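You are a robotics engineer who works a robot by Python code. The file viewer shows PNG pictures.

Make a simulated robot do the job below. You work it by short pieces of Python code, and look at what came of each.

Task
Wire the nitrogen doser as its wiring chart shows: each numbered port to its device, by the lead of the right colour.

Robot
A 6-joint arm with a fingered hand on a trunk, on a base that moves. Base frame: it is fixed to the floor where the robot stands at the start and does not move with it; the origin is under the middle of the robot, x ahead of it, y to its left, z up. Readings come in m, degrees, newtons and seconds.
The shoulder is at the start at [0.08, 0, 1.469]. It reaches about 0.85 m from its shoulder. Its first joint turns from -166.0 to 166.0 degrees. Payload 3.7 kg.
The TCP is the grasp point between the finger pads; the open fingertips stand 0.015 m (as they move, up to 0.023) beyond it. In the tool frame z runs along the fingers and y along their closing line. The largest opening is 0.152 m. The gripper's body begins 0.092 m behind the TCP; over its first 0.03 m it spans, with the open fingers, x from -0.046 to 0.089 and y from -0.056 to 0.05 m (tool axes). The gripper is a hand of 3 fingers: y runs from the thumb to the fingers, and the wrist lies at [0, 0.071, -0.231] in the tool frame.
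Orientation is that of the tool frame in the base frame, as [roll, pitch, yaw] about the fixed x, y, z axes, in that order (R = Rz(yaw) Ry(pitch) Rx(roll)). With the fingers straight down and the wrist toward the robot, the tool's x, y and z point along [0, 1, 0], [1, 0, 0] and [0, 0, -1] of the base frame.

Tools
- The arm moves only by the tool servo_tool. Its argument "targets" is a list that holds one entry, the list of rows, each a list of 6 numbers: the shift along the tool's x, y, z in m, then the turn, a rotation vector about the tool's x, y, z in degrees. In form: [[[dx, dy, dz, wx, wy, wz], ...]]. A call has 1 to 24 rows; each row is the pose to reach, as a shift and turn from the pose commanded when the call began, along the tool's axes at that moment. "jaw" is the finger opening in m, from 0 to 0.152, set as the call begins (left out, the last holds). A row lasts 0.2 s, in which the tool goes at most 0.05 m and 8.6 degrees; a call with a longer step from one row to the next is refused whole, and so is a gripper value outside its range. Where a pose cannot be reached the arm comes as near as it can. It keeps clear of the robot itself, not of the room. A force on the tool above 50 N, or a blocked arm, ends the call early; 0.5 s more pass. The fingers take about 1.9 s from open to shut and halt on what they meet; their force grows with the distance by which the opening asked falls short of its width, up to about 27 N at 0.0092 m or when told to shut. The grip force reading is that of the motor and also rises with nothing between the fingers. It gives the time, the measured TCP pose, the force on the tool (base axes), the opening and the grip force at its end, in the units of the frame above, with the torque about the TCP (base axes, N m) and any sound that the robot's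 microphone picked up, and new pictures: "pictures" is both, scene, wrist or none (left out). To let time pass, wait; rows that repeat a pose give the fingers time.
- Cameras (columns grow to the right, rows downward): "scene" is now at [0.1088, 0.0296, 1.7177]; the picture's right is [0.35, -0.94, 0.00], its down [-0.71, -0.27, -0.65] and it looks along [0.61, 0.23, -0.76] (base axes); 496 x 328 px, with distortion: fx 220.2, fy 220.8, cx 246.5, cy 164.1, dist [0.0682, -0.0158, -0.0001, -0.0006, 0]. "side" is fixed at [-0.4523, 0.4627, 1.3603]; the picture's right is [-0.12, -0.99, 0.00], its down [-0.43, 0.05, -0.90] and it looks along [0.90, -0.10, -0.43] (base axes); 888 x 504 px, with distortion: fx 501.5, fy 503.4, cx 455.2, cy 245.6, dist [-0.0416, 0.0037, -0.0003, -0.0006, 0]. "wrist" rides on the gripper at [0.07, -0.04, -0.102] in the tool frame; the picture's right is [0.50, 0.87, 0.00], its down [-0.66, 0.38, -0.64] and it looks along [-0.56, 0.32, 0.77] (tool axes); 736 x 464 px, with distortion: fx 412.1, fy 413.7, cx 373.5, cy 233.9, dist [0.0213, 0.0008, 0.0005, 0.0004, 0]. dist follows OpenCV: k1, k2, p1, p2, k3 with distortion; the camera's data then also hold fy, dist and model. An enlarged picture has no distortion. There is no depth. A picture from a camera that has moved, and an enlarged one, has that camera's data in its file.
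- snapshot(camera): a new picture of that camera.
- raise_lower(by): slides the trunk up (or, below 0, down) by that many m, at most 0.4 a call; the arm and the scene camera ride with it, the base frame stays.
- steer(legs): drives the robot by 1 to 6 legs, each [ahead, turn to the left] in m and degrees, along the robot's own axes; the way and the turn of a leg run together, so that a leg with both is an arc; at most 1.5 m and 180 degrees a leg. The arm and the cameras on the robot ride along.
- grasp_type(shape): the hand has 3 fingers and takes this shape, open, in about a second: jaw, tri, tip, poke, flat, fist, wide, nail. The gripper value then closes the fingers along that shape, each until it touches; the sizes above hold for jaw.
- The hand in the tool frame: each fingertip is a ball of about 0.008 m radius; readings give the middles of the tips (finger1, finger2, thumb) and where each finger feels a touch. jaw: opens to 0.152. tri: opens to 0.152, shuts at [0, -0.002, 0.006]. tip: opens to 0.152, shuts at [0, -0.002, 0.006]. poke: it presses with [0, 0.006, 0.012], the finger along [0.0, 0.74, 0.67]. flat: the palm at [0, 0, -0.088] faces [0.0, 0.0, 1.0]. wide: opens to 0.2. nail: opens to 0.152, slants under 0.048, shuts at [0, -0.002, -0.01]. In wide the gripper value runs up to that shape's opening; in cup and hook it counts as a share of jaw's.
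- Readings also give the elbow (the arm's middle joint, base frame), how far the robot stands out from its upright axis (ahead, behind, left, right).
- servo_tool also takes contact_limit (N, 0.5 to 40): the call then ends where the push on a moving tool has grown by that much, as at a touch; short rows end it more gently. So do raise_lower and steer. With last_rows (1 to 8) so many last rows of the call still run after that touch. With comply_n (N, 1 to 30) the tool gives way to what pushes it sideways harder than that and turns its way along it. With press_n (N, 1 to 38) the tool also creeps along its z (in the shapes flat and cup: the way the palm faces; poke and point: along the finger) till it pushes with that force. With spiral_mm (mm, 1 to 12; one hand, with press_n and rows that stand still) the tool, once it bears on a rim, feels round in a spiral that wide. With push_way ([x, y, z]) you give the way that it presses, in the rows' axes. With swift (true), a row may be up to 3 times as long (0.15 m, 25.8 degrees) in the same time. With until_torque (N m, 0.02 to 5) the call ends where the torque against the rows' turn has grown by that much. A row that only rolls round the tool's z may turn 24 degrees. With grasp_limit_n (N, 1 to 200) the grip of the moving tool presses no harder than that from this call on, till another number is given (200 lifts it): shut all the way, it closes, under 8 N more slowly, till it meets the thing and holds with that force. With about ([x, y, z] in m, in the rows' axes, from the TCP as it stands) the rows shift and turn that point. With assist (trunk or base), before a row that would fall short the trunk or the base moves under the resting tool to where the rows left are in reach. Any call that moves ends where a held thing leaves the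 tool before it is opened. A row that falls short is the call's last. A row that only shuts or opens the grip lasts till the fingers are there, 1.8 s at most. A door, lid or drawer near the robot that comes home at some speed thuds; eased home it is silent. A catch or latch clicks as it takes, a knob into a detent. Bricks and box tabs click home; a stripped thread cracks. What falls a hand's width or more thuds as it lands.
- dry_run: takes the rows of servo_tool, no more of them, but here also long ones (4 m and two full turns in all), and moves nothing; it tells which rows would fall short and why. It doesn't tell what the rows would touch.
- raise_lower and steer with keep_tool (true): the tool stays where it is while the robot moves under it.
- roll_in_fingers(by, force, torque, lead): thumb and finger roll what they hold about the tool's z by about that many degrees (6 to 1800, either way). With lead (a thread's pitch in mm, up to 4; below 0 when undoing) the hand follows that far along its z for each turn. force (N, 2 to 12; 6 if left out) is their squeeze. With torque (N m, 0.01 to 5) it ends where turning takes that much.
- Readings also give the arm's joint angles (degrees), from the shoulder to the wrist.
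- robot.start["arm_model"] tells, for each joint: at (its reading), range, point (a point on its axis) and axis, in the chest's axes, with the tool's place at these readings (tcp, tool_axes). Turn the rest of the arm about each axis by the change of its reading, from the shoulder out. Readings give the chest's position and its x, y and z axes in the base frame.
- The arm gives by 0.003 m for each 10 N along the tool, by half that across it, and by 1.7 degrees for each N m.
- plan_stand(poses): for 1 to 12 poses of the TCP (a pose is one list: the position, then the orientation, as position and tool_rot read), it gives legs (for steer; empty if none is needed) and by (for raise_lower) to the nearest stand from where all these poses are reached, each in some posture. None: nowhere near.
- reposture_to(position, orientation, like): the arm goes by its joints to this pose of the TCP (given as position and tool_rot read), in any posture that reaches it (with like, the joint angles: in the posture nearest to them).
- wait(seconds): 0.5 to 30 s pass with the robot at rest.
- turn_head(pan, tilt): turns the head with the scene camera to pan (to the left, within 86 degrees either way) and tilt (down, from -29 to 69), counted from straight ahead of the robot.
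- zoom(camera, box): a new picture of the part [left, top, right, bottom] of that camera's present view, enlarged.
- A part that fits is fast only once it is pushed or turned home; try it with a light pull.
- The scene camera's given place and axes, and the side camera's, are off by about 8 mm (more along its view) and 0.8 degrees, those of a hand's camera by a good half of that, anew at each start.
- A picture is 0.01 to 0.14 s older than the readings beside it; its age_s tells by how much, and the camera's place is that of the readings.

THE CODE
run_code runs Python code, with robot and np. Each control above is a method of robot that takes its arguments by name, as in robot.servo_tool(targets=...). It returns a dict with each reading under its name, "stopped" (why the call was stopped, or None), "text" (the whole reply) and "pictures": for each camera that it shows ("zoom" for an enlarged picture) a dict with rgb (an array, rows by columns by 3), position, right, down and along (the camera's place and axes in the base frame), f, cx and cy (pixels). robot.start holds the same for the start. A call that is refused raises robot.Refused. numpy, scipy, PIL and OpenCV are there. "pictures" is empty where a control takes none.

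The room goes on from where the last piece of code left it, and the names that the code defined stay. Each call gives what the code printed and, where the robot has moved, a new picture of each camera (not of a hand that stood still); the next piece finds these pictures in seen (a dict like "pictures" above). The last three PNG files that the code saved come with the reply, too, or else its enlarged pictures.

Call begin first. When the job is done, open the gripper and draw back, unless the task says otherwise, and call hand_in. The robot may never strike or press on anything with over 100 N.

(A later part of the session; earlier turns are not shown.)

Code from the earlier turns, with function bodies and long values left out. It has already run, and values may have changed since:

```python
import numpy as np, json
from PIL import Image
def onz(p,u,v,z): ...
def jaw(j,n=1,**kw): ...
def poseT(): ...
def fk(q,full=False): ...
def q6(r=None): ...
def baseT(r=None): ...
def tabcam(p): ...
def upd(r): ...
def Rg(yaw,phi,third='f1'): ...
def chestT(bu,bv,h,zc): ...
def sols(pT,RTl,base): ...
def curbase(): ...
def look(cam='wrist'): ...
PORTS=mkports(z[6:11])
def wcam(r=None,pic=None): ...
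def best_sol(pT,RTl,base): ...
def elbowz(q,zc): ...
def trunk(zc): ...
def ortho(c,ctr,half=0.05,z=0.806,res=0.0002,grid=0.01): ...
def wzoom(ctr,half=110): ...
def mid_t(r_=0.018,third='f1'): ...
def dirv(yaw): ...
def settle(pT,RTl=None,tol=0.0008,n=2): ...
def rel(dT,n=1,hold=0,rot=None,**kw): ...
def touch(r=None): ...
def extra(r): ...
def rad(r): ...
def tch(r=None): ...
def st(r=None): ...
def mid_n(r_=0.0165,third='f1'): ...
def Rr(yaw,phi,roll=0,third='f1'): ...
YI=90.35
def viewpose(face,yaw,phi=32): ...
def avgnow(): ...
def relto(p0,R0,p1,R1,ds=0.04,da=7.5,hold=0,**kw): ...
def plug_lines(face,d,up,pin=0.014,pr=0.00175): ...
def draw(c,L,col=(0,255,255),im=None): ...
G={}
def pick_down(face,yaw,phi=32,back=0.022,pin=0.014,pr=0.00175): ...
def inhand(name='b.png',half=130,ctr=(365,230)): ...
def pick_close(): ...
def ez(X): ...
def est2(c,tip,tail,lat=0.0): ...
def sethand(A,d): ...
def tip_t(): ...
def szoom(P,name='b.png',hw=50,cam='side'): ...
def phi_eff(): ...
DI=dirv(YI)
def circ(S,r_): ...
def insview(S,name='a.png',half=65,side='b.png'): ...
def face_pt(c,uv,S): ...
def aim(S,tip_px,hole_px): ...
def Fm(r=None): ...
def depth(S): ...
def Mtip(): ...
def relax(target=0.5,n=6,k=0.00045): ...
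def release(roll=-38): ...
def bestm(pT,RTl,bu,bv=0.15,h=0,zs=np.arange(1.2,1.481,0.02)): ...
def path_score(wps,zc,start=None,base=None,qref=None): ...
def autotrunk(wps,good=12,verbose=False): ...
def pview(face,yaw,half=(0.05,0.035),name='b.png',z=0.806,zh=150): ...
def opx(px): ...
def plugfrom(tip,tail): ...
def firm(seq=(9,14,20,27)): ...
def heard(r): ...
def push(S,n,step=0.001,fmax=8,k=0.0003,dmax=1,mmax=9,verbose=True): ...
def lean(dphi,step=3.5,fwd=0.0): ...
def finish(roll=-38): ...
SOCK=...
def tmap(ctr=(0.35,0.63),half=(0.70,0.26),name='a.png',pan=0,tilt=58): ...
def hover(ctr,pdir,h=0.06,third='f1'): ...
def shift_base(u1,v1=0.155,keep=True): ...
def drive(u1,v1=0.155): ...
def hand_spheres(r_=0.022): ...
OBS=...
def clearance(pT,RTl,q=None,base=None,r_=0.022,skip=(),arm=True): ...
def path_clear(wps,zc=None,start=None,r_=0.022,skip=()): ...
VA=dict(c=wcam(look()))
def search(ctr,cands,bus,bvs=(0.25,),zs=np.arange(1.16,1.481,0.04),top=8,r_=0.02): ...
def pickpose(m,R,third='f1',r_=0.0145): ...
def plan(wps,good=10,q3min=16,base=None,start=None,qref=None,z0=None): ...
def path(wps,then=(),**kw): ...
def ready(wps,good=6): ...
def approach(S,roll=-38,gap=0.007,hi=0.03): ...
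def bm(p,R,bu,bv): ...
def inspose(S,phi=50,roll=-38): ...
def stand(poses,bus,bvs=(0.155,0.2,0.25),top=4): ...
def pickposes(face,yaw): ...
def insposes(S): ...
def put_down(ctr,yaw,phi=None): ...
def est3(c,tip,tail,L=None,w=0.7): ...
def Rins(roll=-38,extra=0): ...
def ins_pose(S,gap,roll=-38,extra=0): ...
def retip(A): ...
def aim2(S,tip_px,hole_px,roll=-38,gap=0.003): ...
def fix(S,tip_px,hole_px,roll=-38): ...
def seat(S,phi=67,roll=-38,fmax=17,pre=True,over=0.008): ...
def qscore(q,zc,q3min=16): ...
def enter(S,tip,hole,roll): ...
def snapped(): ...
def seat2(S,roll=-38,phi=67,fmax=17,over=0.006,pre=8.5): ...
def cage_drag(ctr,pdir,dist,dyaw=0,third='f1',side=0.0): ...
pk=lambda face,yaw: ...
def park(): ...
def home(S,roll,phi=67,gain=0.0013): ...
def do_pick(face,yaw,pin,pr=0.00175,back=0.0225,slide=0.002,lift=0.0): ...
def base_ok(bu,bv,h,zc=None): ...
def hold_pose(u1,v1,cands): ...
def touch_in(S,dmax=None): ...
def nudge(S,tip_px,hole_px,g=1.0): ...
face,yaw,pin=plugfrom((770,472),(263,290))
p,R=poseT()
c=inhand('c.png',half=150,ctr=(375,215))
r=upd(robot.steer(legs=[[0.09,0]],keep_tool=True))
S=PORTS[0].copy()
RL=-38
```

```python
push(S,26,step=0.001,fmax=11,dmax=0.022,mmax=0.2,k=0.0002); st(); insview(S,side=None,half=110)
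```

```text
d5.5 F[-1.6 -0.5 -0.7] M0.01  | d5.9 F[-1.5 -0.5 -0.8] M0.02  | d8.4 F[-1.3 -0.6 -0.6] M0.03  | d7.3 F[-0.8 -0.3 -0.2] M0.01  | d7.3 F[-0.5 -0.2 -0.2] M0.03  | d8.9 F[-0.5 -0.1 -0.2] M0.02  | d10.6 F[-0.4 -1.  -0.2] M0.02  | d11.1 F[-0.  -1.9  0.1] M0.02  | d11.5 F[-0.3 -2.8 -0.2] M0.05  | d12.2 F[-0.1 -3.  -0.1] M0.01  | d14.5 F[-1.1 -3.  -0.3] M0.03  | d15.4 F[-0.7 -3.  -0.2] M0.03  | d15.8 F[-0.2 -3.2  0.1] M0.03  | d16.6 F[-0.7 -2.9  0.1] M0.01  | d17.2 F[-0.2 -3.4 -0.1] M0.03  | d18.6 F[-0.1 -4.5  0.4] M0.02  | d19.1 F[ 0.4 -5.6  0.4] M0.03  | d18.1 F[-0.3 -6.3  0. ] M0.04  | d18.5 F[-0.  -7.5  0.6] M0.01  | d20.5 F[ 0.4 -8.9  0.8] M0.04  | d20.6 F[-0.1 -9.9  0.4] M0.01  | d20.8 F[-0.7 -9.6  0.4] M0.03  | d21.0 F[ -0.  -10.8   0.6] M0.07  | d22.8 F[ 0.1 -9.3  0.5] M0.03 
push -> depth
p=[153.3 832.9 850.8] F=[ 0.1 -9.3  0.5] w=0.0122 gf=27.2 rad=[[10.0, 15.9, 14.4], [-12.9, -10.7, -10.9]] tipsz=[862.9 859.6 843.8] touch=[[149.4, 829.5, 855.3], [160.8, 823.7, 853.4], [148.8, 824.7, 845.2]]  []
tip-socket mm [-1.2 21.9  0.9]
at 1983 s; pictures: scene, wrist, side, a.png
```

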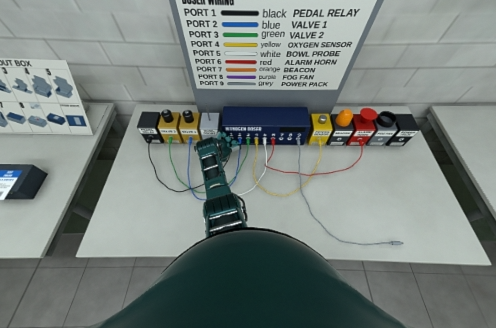

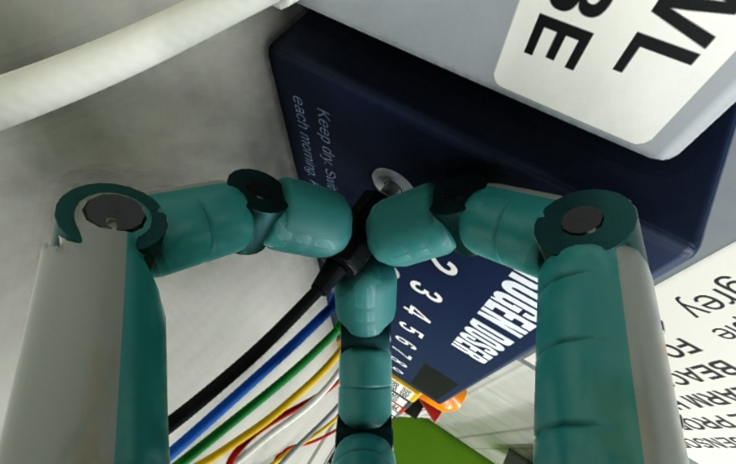

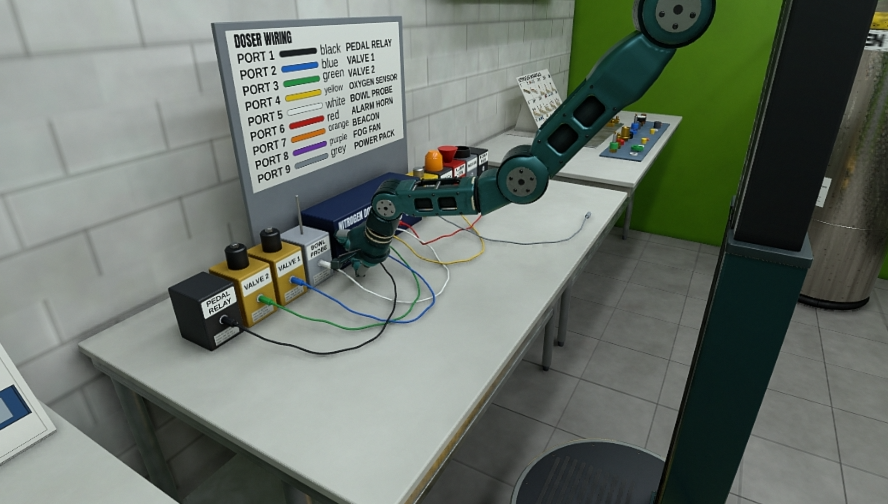

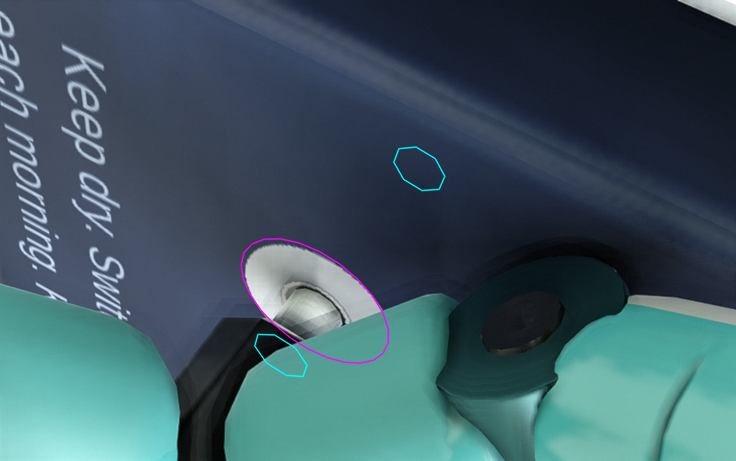

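```python
seat2(S,RL,phi=66,pre=8)
```

```text
d24.8 F[ 0.2 -9.2  0.4] M0.02 
push -> force
lean F[ 0.3 -9.3 -0.4]  phi 54.9
lean F[ 0.6 -8.2 -0.7]  phi 57.4
lean F[ 0.7 -6.9 -1.2]  phi 59.9
lean F[ 0.3 -5.7 -1. ]  phi 62.4
d26.7 F[ 1.5 -6.9 -1.3] M0.07 
push -> force
lean F[ 1.6 -7.  -1.8]  phi 64.9
lean F[ 1.2 -7.  -1.8]  phi 66.0
d26.5 F[ 1.4 -8.9 -1.4] M0.02  | d28.6 F[-0.  -9.3 -1.4] M0.06  | d27.6 F[ 1.1 -9.7 -0.3] M0.04  | d27.7 F[ 1.5 -9.7 -0. ] M0.05  | d29.5 F[ 0.7 -9.6 -0.2] M0.02 heard: snap
push -> heard
SNAP
relaxed F [ 0.6 -1.8  0.4] M [-0.07  0.02 -0.01] d 29.0
p=[154.1 838.9 849.8] F=[-0.  -0.9  0. ] w=0.0196 gf=0.0 rad=[[16.5, 18.0, 17.2], [-11.6, -10.7, -10.4]] tipsz=[865.1 855.8 837.5] touch=None  []
p=[152.2 834.1 849.4] F=[0.7 0.2 0.2] w=0.0191 gf=0.1 rad=[[16.2, 18.0, 17.2], [-10.8, -10.7, -10.4]] tipsz=[864.1 855.4 837.1] touch=None  []
p=[145.6 820.3 861.1] F=[ 0.5 -0.4 -0.1] w=0.0251 gf=0.0 rad=[[20.9, 20.8, 20.8], [-9.3, -9.3, -9.7]] tipsz=[879.3 868.  845.8] touch=None  []
p=[132.  810.1 896.9] F=[ 0.   0.  -0.2] w=0.0251 gf=0.0 rad=[[20.9, 20.8, 20.8], [-9.3, -9.3, -9.7]] tipsz=[915.2 903.8 881.6] touch=None  []
at 2016 s; pictures: scene, wrist, side, a.png
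```

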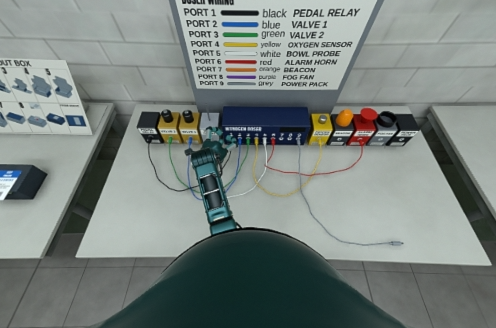

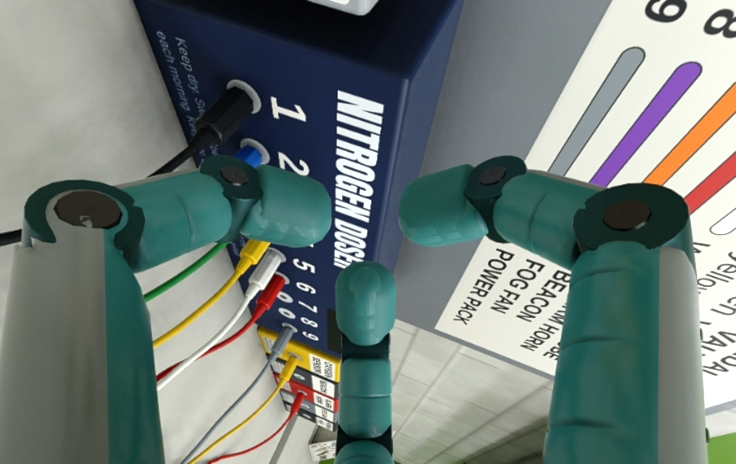

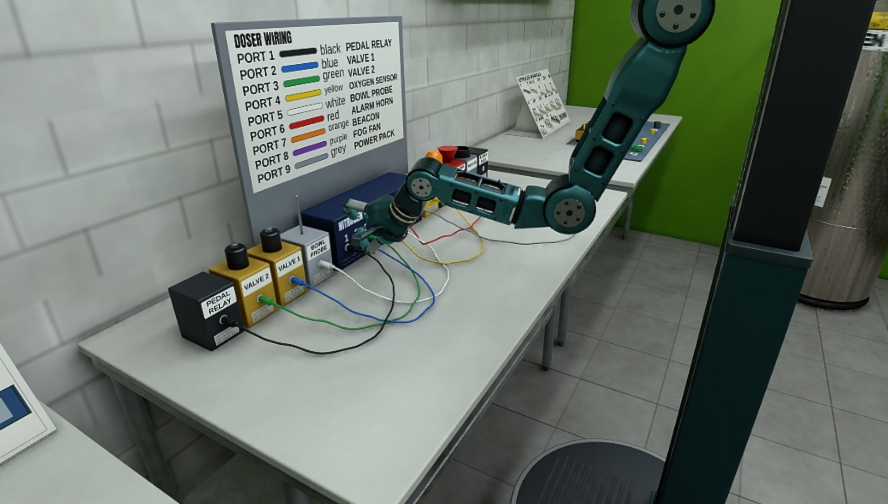

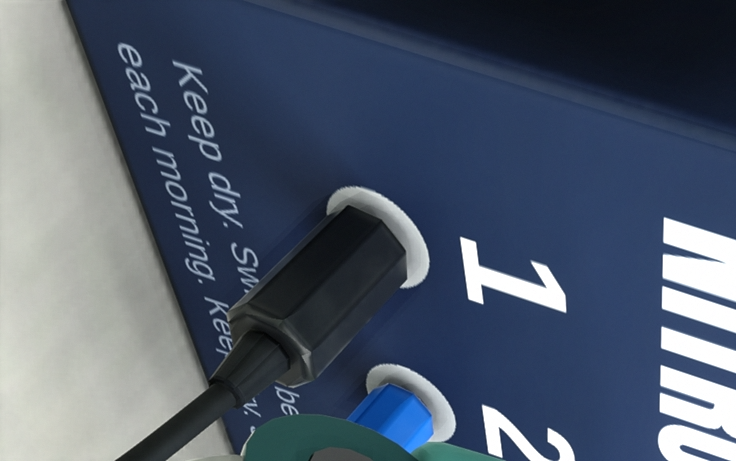

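```python
cs=tabcam(seen['scene']); P=onz(cs,399,243,0.806); print(P)
face=np.array([P[0],P[1]-0.005,0]); yaw=3
o=stand(pickposes(face,yaw)+insposes(SOCK['power']),np.arange(0.45,0.8,0.05),bvs=(0.05,0.1,0.155))
path([([0.15,0.73,0.99],Rr(YI,55,-20))]); park(); drive(o[1],o[2])
vp=viewpose(face,yaw); path([([0.66,0.58,0.98],Rg(50,35)),(vp[0]+[0,0,0.04],vp[1]),vp])
jaw(0.028,grasp_limit_n=5); pview(face,yaw,half=(0.05,0.04)); print(q6(),curbase()[0])
```

```text
[0.7468 0.45   0.806 ]
(27, 0.65, 0.05, [27, 35, 31, 31])
(26, 0.6, 0.05, [29, 36, 26, 28])
(25, 0.45, 0.155, [26, 30, 29, 25])
(23, 0.5, 0.1, [27, 34, 26, 23])
t=2030.0 T=[0.5989 0.6246 1.0579] F=[0.  0.5 0.1] w=0.0251 gf=0.1 J=[-3.5, 13.6, 0.0, 119.6, 21.8, -104.0, 49.4] [0.65  0.048 0.3  ]
[  0.7  -1.4 104.2  -6.2 -68.3 137.1] [0.6528 0.0496 1.4001]
at 2035 s; pictures: scene, wrist, side, b.png
```

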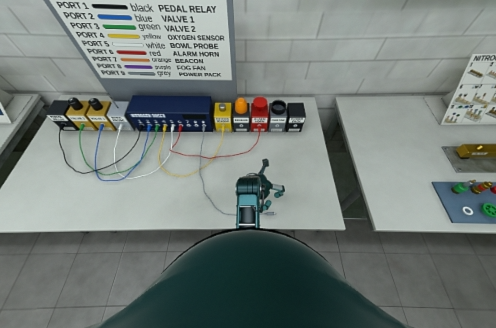

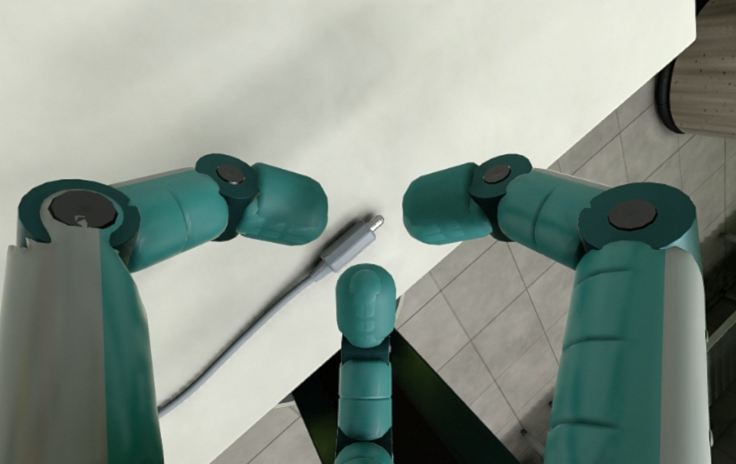

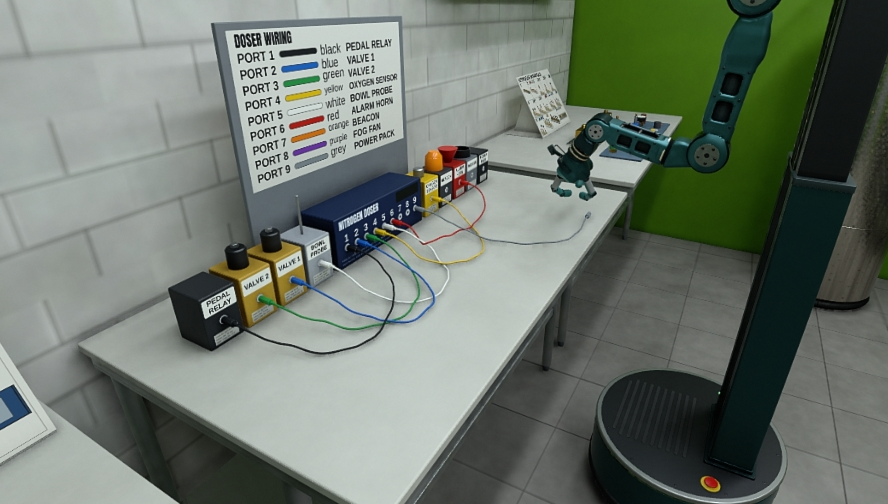

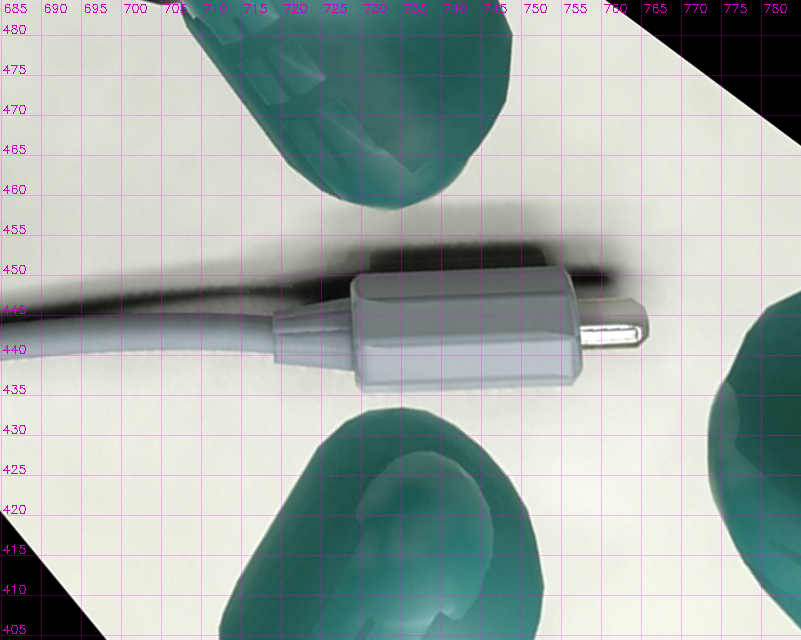

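```python
face,yaw,pin=plugfrom((649,322),(274,338))
do_pick(face,yaw,0.009,pr=0.00275,back=0.023,slide=0.0012)
p,R=poseT(); path([(p+[-0.02,0.04,0.04],Rg(10,34)),([0.78,0.64,0.92],Rg(55,40)),([0.83,0.74,0.92],Rr(YI,50,-20))],ds=0.02,da=5)
ready([poseT()],good=25); print(round(base_ok(0.65,0.18,0)))
r=upd(robot.steer(legs=[[0.12,0]],keep_tool=True)); print(baseT(),r['stopped'])
c=inhand('c.png')
```

```text
face [0.7571 0.4437 0.    ] yaw 2.4431381125028384 pin 0.008917647266247275
p=[743.6 440.7 805.9] F=[ 0.5 -0.2  3.2] w=0.0273 gf=0.1 rad=[[22.0, 22.1, 21.9], [-9.3, -9.4, -10.1]] tipsz=[825.4 807.9 808.7] touch=[None, [718.1, 402.0, 798.4], [714.5, 477.3, 799.2]]  []
planned face [0.7567 0.4426] centred face [0.7555 0.4409] tips z [0.8254 0.8079 0.8087]
p=[743.9 441.5 806.1] F=[-0.6 -0.7  5.3] w=0.0123 gf=4.8 rad=[[11.0, 14.3, 15.2], [-12.6, -9.8, -10.8]] tipsz=[822.6 810.4 811.1] touch=[[746.9, 444.0, 812.4], [734.3, 435.6, 804.3], [733.7, 446.5, 807.2]]  []
p=[742.4 441.  819.3] F=[-0.6  0.8  0. ] w=0.0136 gf=3.3 rad=[[13.0, 14.2, 15.4], [-10.3, -10.9, -10.8]] tipsz=[834.9 824.6 824.1] touch=[[747.2, 442.6, 825.1], [731.0, 435.0, 819.3], [731.9, 446.1, 820.1]]  []
p=[743.4 441.5 820.6] F=[-0.  -0.1 -0.1] w=0.0095 gf=18.8 rad=[[9.3, 14.0, 13.3], [-11.4, -11.0, -10.0]] tipsz=[835.2 826.3 825.5] touch=[[744.2, 443.5, 826.3], [733.8, 435.5, 819.5], [734.2, 446.6, 819.4]]  []
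23
(np.float64(0.6492941608138111), np.float64(0.16911020883757658), np.float64(0.5)) None
at 2059 s; pictures: scene, wrist, side, a.png, b.png, c.png
```

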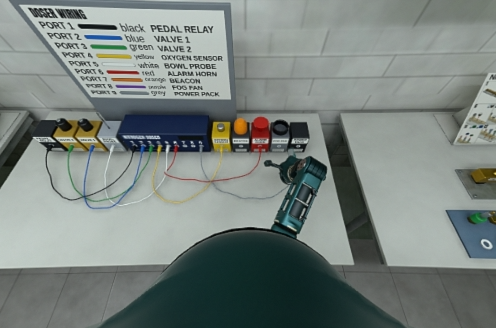

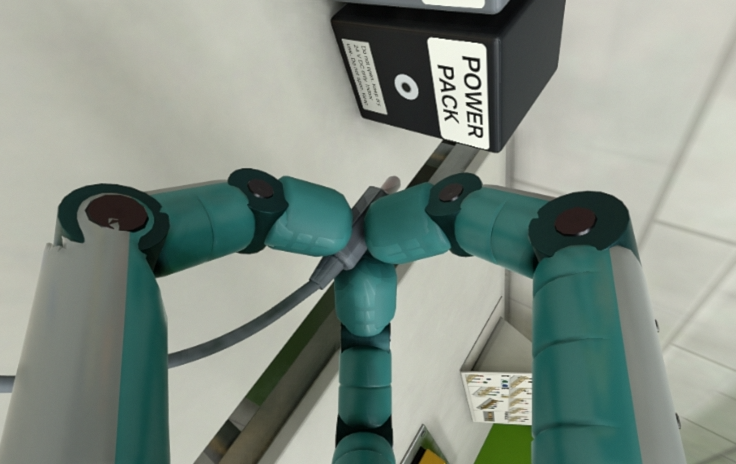

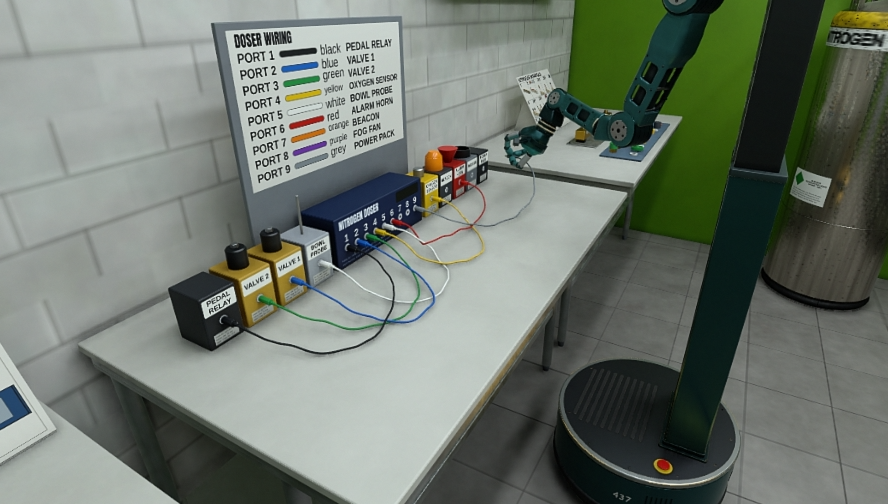

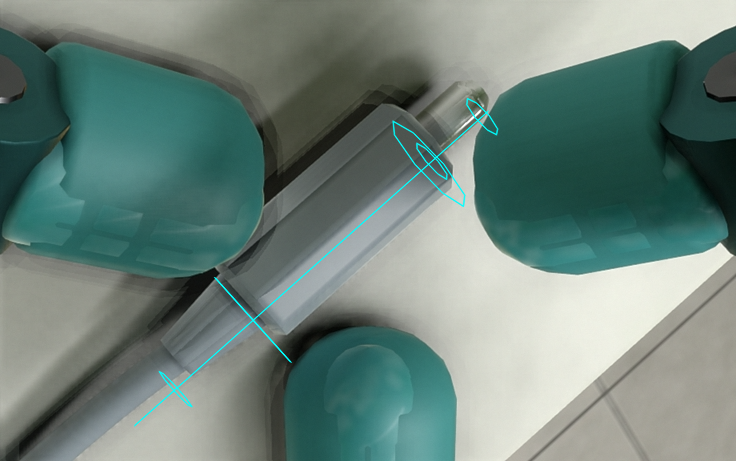

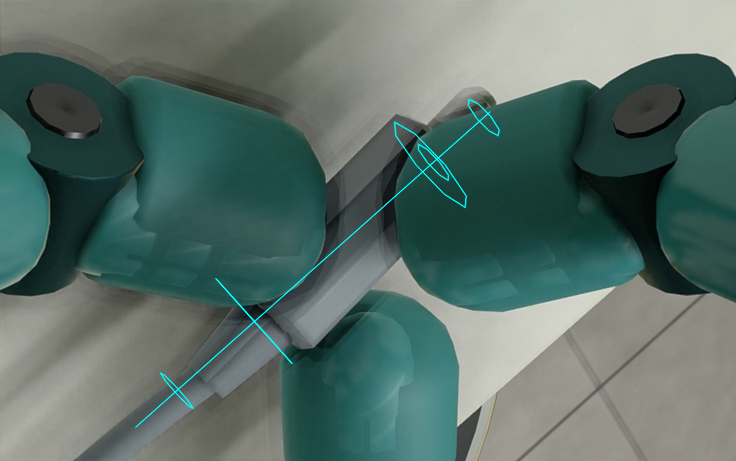

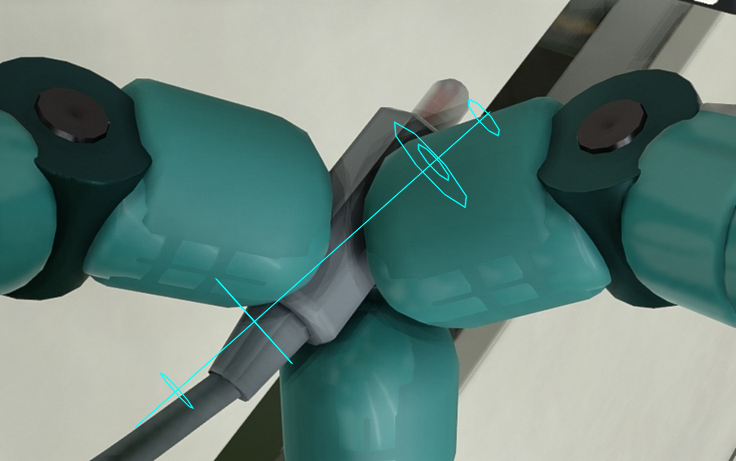

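```python
est3(c,(462,83),(228,386))
cw=wcam(look()); print(face_pt(cw,(406,87),SOCK['power']))
SOCK['power'][2]=0.8497
S=SOCK['power'].copy(); RL=-28; approach(S,roll=RL); print(q6(),curbase()[0])
```

```text
len0 47.7 skew -1.2 tip [14.3 -0.3 19.1] tail [-16.2   0.4 -16.8] phi 49.7
[0.8731 0.8573 0.8514]
p=[869.3 824.5 850.6] F=[-0.4  0.7 -0.2] w=0.0099 gf=19.5 rad=[[9.2, 14.5, 13.3], [-11.1, -11.6, -10.0]] tipsz=[863.2 857.7 846.2] touch=[[865.8, 824.3, 855.0], [874.9, 815.2, 850.4], [865.5, 815.5, 844.6]]  []
tip-socket mm [ 0.3 -9.4 -0.4]
[ 24.4  30.   58.6  17.6 -71.3  12.5] [0.6522 0.1696 1.3536]
at 2067 s; pictures: scene, wrist, side, a.png
```

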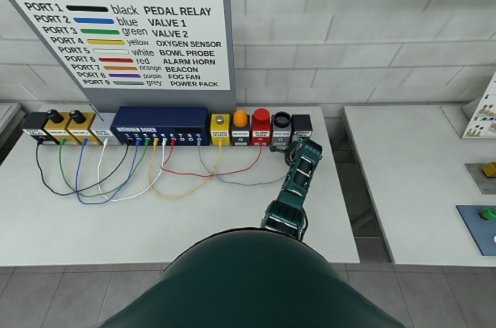

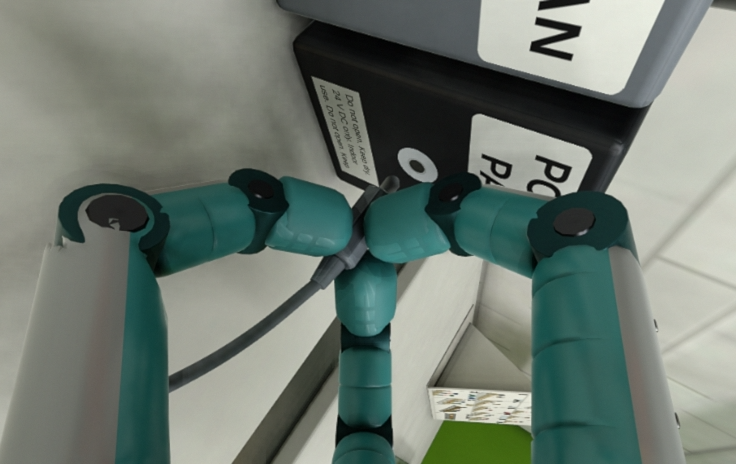

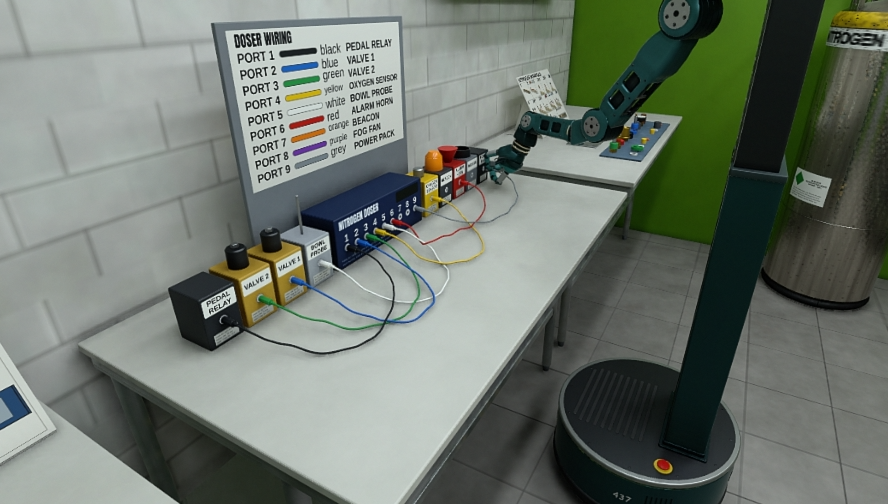

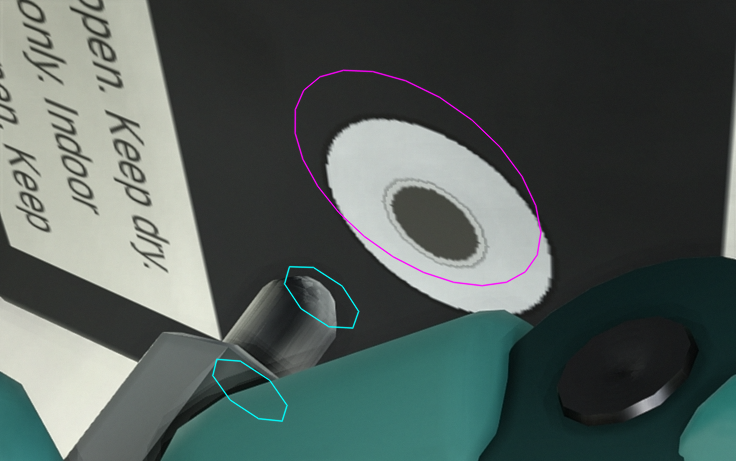

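```python
enter(S,(316,286),(435,223),RL)
```

```text
hole [873.3 857.3 851. ] tip->hole [2.5 9.5 2.7] phi 51.7
F [ 0.1 -1.6 -0.6] depth 3.6
tip-socket mm [4.4 2.7 0.4]
d5.0 F[ 0.3 -2.5 -0.5] M0.05 
push -> depth
p=[872.5 838.4 852.5] F=[ 0.3 -2.5 -0.5] w=0.0099 gf=27.1 rad=[[8.2, 13.3, 13.3], [-11.3, -11.0, -10.0]] tipsz=[864.4 859.1 847.7] touch=[[868.6, 835.9, 856.1], [878.5, 829.4, 851.4], [868.8, 829.5, 846.8]]  []
tip-socket mm [3.5 5.1 1. ]
at 2074 s; pictures: scene, wrist, side, b.png, a.png
```

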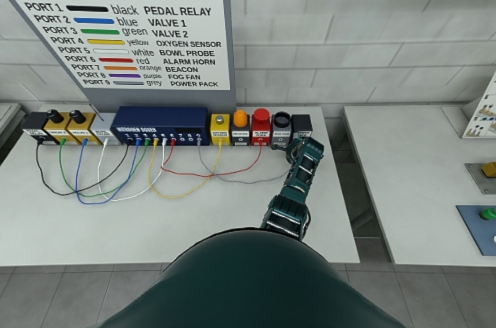

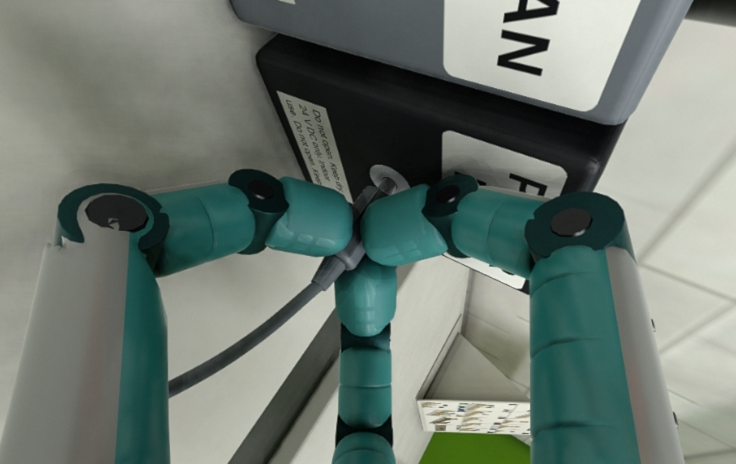

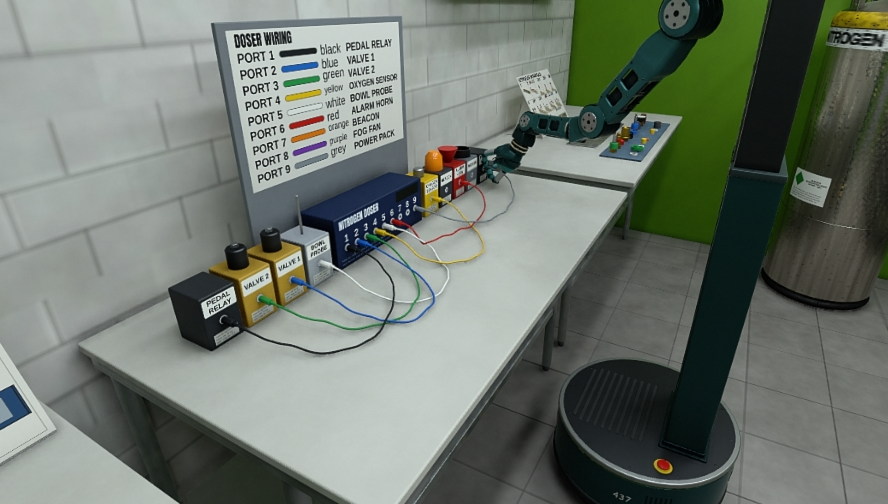

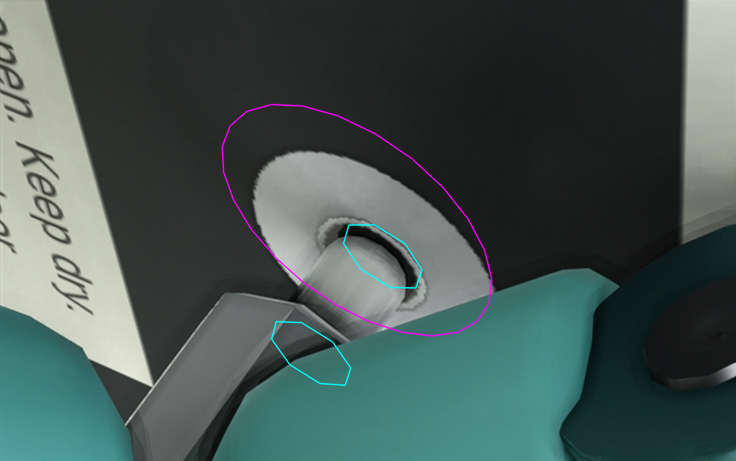

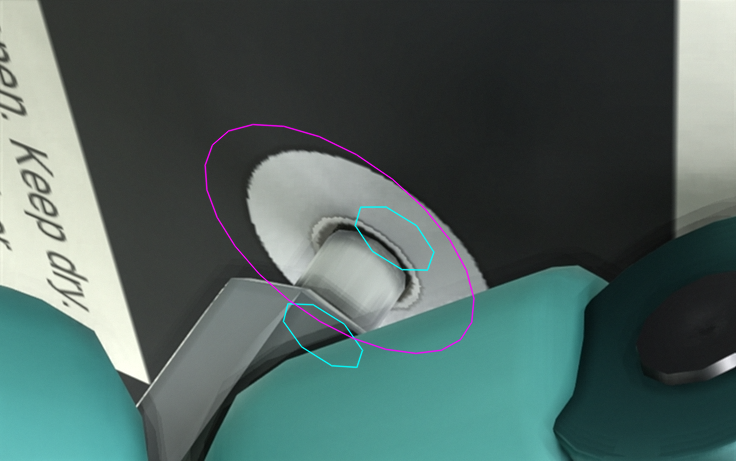

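```python
S=S+0.0015*DI; home(S,RL,phi=68)
```

```text
d3.6 F[-0.2 -2.5 -0.2] M0.01  | d4.4 F[ 0.3 -4.1  0.6] M0.03  | d4.4 F[ 0.2 -4.6  0.4] M0.01  | d5.6 F[ 0.1 -5.2  0.8] M0.01  | d5.6 F[-0.8 -7.4  0.9] M0.03  | d5.8 F[-0.4 -7.3  0.4] M0.01  | d6.3 F[ 0.2 -8.9  1.6] M0.02 
push -> force
d6.2 F[ 0.4 -9.3  0.3] M0.03 
push -> force
lean F[ 0.1 -9.5 -0.2]  phi 54.2
lean F[ 0.6 -7.6 -0.1]  phi 56.7
lean F[ 0.7 -5.8 -1.1]  phi 59.2
d8.6 F[ 0.3 -7.  -0.5] M0.07 
push -> force
lean F[ 0.8 -7.  -2.1]  phi 61.7
lean F[ 1.1 -6.6 -1.6]  phi 64.2
lean F[ 1.6 -5.5 -2.4]  phi 66.7
d9.3 F[ 0.5 -7.4 -1.9] M0.02 
push -> force
lean F[ 0.4 -7.3 -2.5]  phi 68.0
d9.9 F[ 0.6 -8.6 -1.9] M0.07  | d11.0 F[ 0.1 -8.8 -1.4] M0.04  | d12.4 F[ 0.1 -8.9 -0.8] M0.03 heard: snap
push -> heard
SNAP
relaxed F [ 0.4 -0.4  0.2] M [-0.01  0.01 -0.02] d 11.1
p=[871.5 845.4 850.7] F=[-0.1 -0.2  0. ] w=0.0181 gf=0.1 rad=[[17.4, 17.2, 17.9], [-10.5, -10.5, -10.0]] tipsz=[868.1 854.5 839.6] touch=None  []
p=[871.8 838.6 850.9] F=[ 0.3 -0.5 -0.1] w=0.0181 gf=0.0 rad=[[17.2, 17.2, 17.9], [-10.5, -10.5, -10.0]] tipsz=[868.7 854.7 839.8] touch=None  []
p=[866.2 825.2 860.4] F=[-0.6  0.   0.6] w=0.0249 gf=0.1 rad=[[21.5, 21.2, 21.8], [-9.9, -9.0, -10.5]] tipsz=[881.2 863.8 845.9] touch=None  []
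p=[858.1 815.1 897.4] F=[-0.5  0.4 -0.8] w=0.0249 gf=0.0 rad=[[21.5, 21.2, 21.8], [-9.9, -9.0, -10.5]] tipsz=[918.2 900.8 882.9] touch=None  []
at 2115 s; pictures: scene, wrist, side, a.png
```

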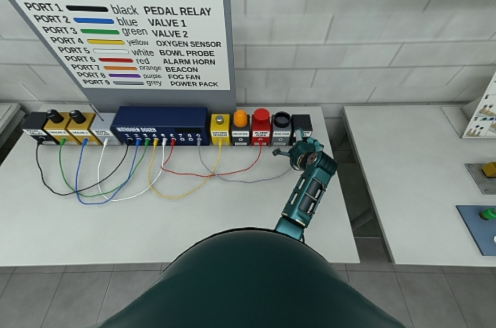

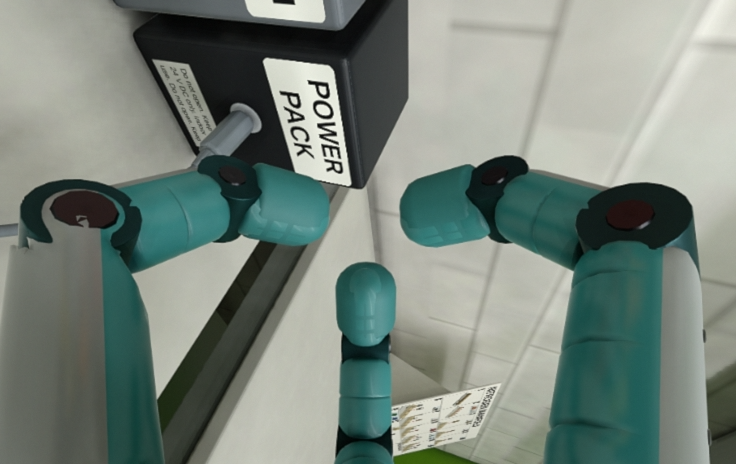

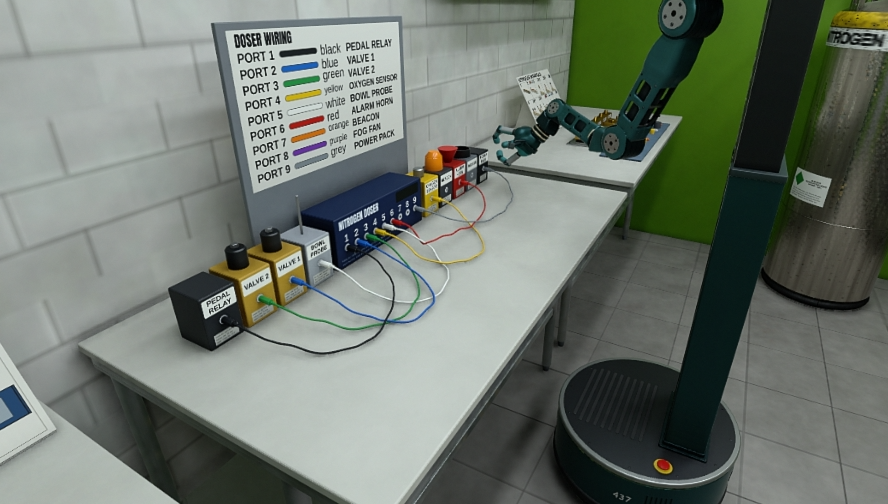

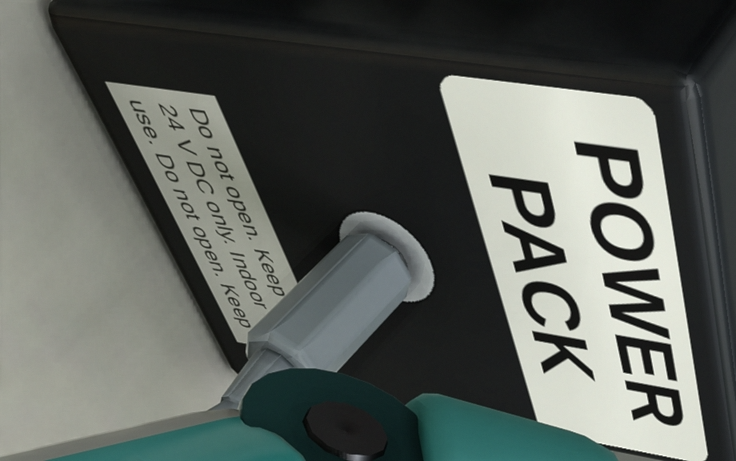

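```python
park()
cz=szoom([0.72,0.9,0.92],'a.png',hw=74); VA['top']=cz
im=np.array(Image.open('a.png'))
L=[]
for k in ('oxy','oxytop','beacon','beacontop','horn','horntop','fog','fogtop','power'):
    lo,hi=OBS[k]; L.append([[lo[0],lo[1],hi[2]],[hi[0],lo[1],hi[2]],[hi[0],hi[1],hi[2]],[lo[0],hi[1],hi[2]],[lo[0],lo[1],hi[2]]])
L.append([[0.6,0.984,0.8],[0.6,0.984,1.1]])
Image.fromarray(draw(cz,[np.array(l) for l in L])).save('b.png')
```

```text
at 2120 s; pictures: scene, wrist, side, a.png, b.png
```

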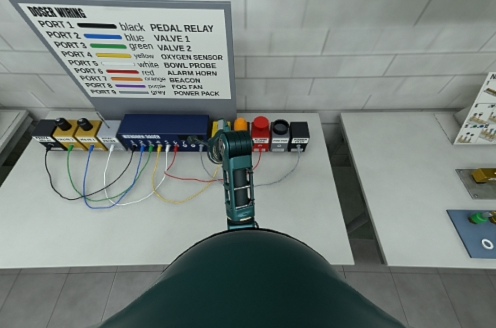

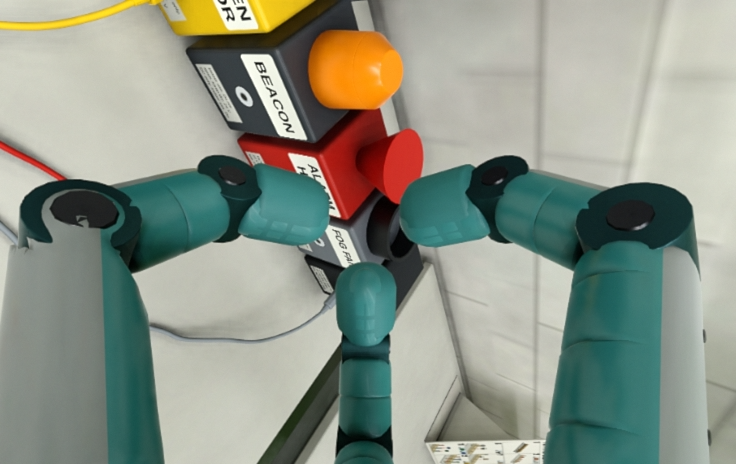

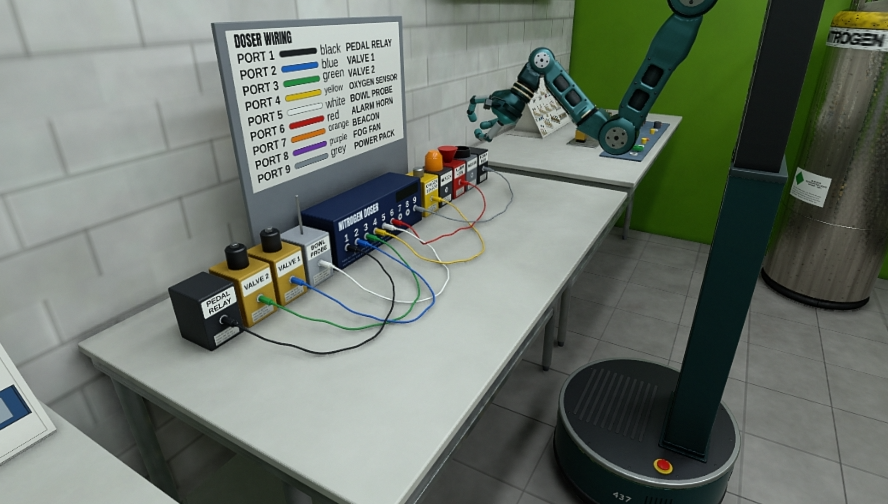

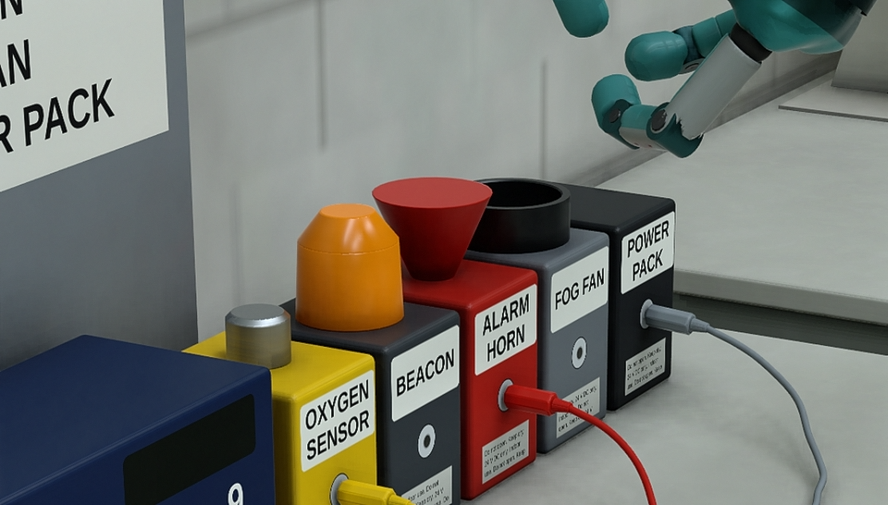

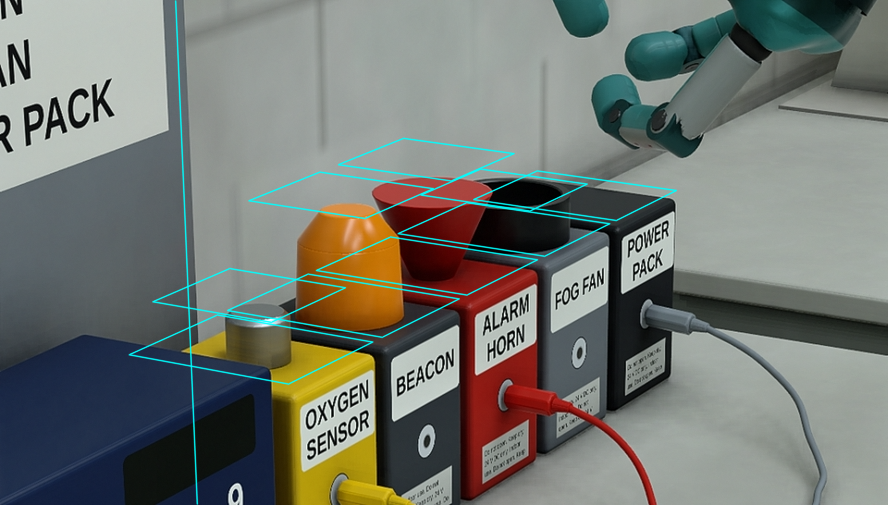

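```python
for k in ('oxy','beacon','horn','fog','power'): OBS[k][1][2]=0.915
OBS['beacontop']=([0.591,0.87,0.9],[0.645,0.926,0.968]); OBS['horntop']=([0.670,0.866,0.9],[0.734,0.93,0.964]); OBS['fogtop']=([0.756,0.868,0.9],[0.816,0.93,0.938])
OBS['power']=([0.833,0.857,0.8],[0.911,0.946,0.915])
_hs=hand_spheres
def hand_spheres(r_=0.022):
    H=_hs(r_); H[26,3]=0.054; return H
def clearance(pT,RTl,q=None,base=None,r_=0.022,skip=(),arm=True,full=False):
    H=hand_spheres(r_); C=pT+H[:,:3]@RTl.T; Rr_=H[:,3]
    if q is not None and arm:
        c,Rc=base if base is not None else curbase(); pts=fk(q,True)[2]; el=c+Rc@pts[2]; wr=c+Rc@pts[4]; sh=c+Rc@pts[1]
        A=[el+(wr-el)*s for s in np.linspace(0,1,8)]+[sh+(el-sh)*s for s in (0.3,0.6,0.8)]
        C=np.vstack([C,A]); Rr_=np.r_[Rr_,[0.062,0.058,0.05,0.05,0.05,0.048,0.048,0.054,0.07,0.07,0.07]]
    out=[]
    for k,(lo,hi) in OBS.items():
        if k in skip: continue
        d=np.linalg.norm(np.maximum(0,np.maximum(np.array(lo)-C,C-np.array(hi))),axis=1)-Rr_; i=d.argmin(); out.append((d[i],k,i))
    out.sort()
    return [(round(o[0]*1000,1),o[1],int(o[2])) for o in out[:3]] if full else out[0]
def search(cands,bus,bvs,zs=np.arange(1.0,1.3,0.02),top=6,r_=0.02):
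    out=[]
    for name,(p,R) in cands:
        best=None
        for bu in bus:
            for bv in bvs:
                for zc in zs:
                    b=(bu,bv,0,zc)
                    for q in sols(p,R,b):
                        m=qscore(q,zc)
                        if m<2: continue
                        cl=clearance(p,R,q,chestT(*b),r_); s=min(m,14)+min(cl[0],0.015)*1000
                        if best is None or s>best[0]: best=(round(s,1),name,round(m,1),clearance(p,R,q,chestT(*b),r_,full=True),np.round(b,3),q.round(0))
        if best: out.append(best)
    out.sort(key=lambda x:-x[0])
    for o in out[:top]: print(o)
    return out
for bv in (0.27,0.285,0.30):
    print('orange, base v',bv); m=[0.801,1.031,0.8095]
    cands=[(('B',phi),(np.array([0.801,1.031,0.8025])+0.003*phi/10*np.array([0,0,1]),Rg(90,phi,'th'))) for phi in (0,4,8,12)]+[(('A',phi,yw),pickpose(m,Rg(yw,phi,'f2'),'f2')) for phi in (20,32) for yw in (180,170,160)]
    search(cands,np.arange(0.7,0.95,0.05),[bv],top=6)
```

```text
orange, base v 0.27
(np.float64(23.4), ('A', 32, 160), np.float64(16.7), [(np.float64(9.4), 'power', 24), (np.float64(12.8), 'fog', 4), (np.float64(21.4), 'fogtop', 33)], array([0.8 , 0.27, 0.  , 1.  ]), array([   5.,   78.,   33.,   -1.,  -75., -126.]))
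(np.float64(19.6), ('B', 8), 6.1, [(np.float64(13.5), 'fog', 24), (np.float64(13.8), 'fogtop', 25), (np.float64(19.4), 'wall', 20)], array([0.7 , 0.27, 0.  , 1.16]), array([ 10.,  65.,  26.,  10., -45., 166.]))
(18.7, ('B', 4), 3.7, [(np.float64(16.1), 'wall', 20), (np.float64(22.1), 'fog', 24), (np.float64(24.7), 'fogtop', 25)], array([0.7 , 0.27, 0.  , 1.08]), array([ 10.,  75.,  23.,   8., -55., 168.]))
(np.float64(11.7), ('B', 12), 8.6, [(np.float64(3.1), 'fogtop', 25), (np.float64(4.8), 'fog', 24), (np.float64(12.7), 'power', 24)], array([0.7 , 0.27, 0.  , 1.2 ]), array([ 10.,  60.,  29.,  13., -38., 163.]))
orange, base v 0.285
(29.0, ('A', 20, 170), np.float64(14.0), [(np.float64(17.2), 'fog', 4), (np.float64(18.7), 'power', 4), (np.float64(20.8), 'fogtop', 33)], array([0.8  , 0.285, 0.   , 1.   ]), array([   2.,   80.,   30.,   -7.,  -77., -137.]))
(29.0, ('A', 32, 170), np.float64(19.5), [(np.float64(16.8), 'fog', 4), (np.float64(17.0), 'power', 4), (np.float64(20.2), 'fogtop', 33)], array([0.8  , 0.285, 0.   , 1.   ]), array([   7.,   76.,   36.,    6.,  -78., -136.]))
(np.float64(28.1), ('A', 20, 160), np.float64(15.9), [(np.float64(14.1), 'fog', 4), (np.float64(17.9), 'power', 24), (np.float64(27.6), 'fogtop', 25)], array([0.85 , 0.285, 0.   , 1.08 ]), array([  -4.,   72.,   32.,  -16.,  -73., -120.]))
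(np.float64(23.4), ('A', 32, 160), np.float64(16.7), [(np.float64(9.4), 'power', 24), (np.float64(9.5), 'fogtop', 33), (np.float64(12.8), 'fog', 4)], array([0.75 , 0.285, 0.   , 1.   ]), array([  10.,   74.,   40.,    2.,  -80., -130.]))
(np.float64(22.1), ('A', 20, 180), np.float64(7.1), [(np.float64(21.0), 'wall', 20), (np.float64(22.0), 'power', 4), (np.float64(23.3), 'fog', 4)], array([0.85 , 0.285, 0.   , 1.04 ]), array([  -1.,   79.,   23.,   -3.,  -68., -142.]))
(np.float64(22.0), ('A', 32, 180), np.float64(7.0), [(np.float64(21.0), 'wall', 20), (np.float64(22.0), 'power', 4), (np.float64(24.6), 'fog', 4)], array([0.9  , 0.285, 0.   , 1.02 ]), array([  -2.,   80.,   23.,    7.,  -69., -139.]))
orange, base v 0.3
(29.0, ('A', 20, 180), np.float64(19.4), [(np.float64(17.5), 'fogtop', 33), (np.float64(21.0), 'wall', 20), (np.float64(22.0), 'power', 4)], array([0.75, 0.3 , 0.  , 1.02]), array([   8.,   76.,   35.,    2.,  -77., -152.]))
(29.0, ('A', 20, 170), np.float64(16.8), [(np.float64(17.1), 'fogtop', 33), (np.float64(17.2), 'fog', 4), (np.float64(18.7), 'power', 4)], array([0.7, 0.3, 0. , 1. ]), array([  12.,   79.,   33.,   -1.,  -78., -146.]))
(29.0, ('A', 32, 180), np.float64(19.9), [(np.float64(21.0), 'wall', 20), (np.float64(22.0), 'power', 4), (np.float64(23.6), 'fogtop', 33)], array([0.8, 0.3, 0. , 1. ]), array([   8.,   76.,   36.,   12.,  -79., -147.]))
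(29.0, ('A', 32, 170), np.float64(22.5), [(np.float64(15.5), 'fogtop', 33), (np.float64(16.8), 'fog', 4), (np.float64(17.0), 'power', 4)], array([0.75, 0.3 , 0.  , 1.04]), array([  12.,   70.,   41.,    9.,  -78., -141.]))
(np.float64(28.1), ('A', 20, 160), np.float64(17.8), [(np.float64(14.1), 'fog', 4), (np.float64(17.9), 'power', 24), (np.float64(27.6), 'fogtop', 25)], array([0.9 , 0.3 , 0.  , 1.14]), array([  -8.,   65.,   34.,  -19.,  -70., -113.]))
(np.float64(23.4), ('A', 32, 160), np.float64(20.8), [(np.float64(9.4), 'power', 24), (np.float64(10.3), 'fogtop', 33), (np.float64(12.8), 'fog', 4)], array([0.7 , 0.3 , 0.  , 1.04]), array([  15.,   69.,   43.,    5.,  -78., -135.]))
at 2120 s; pictures: none, as the robot has not moved
```

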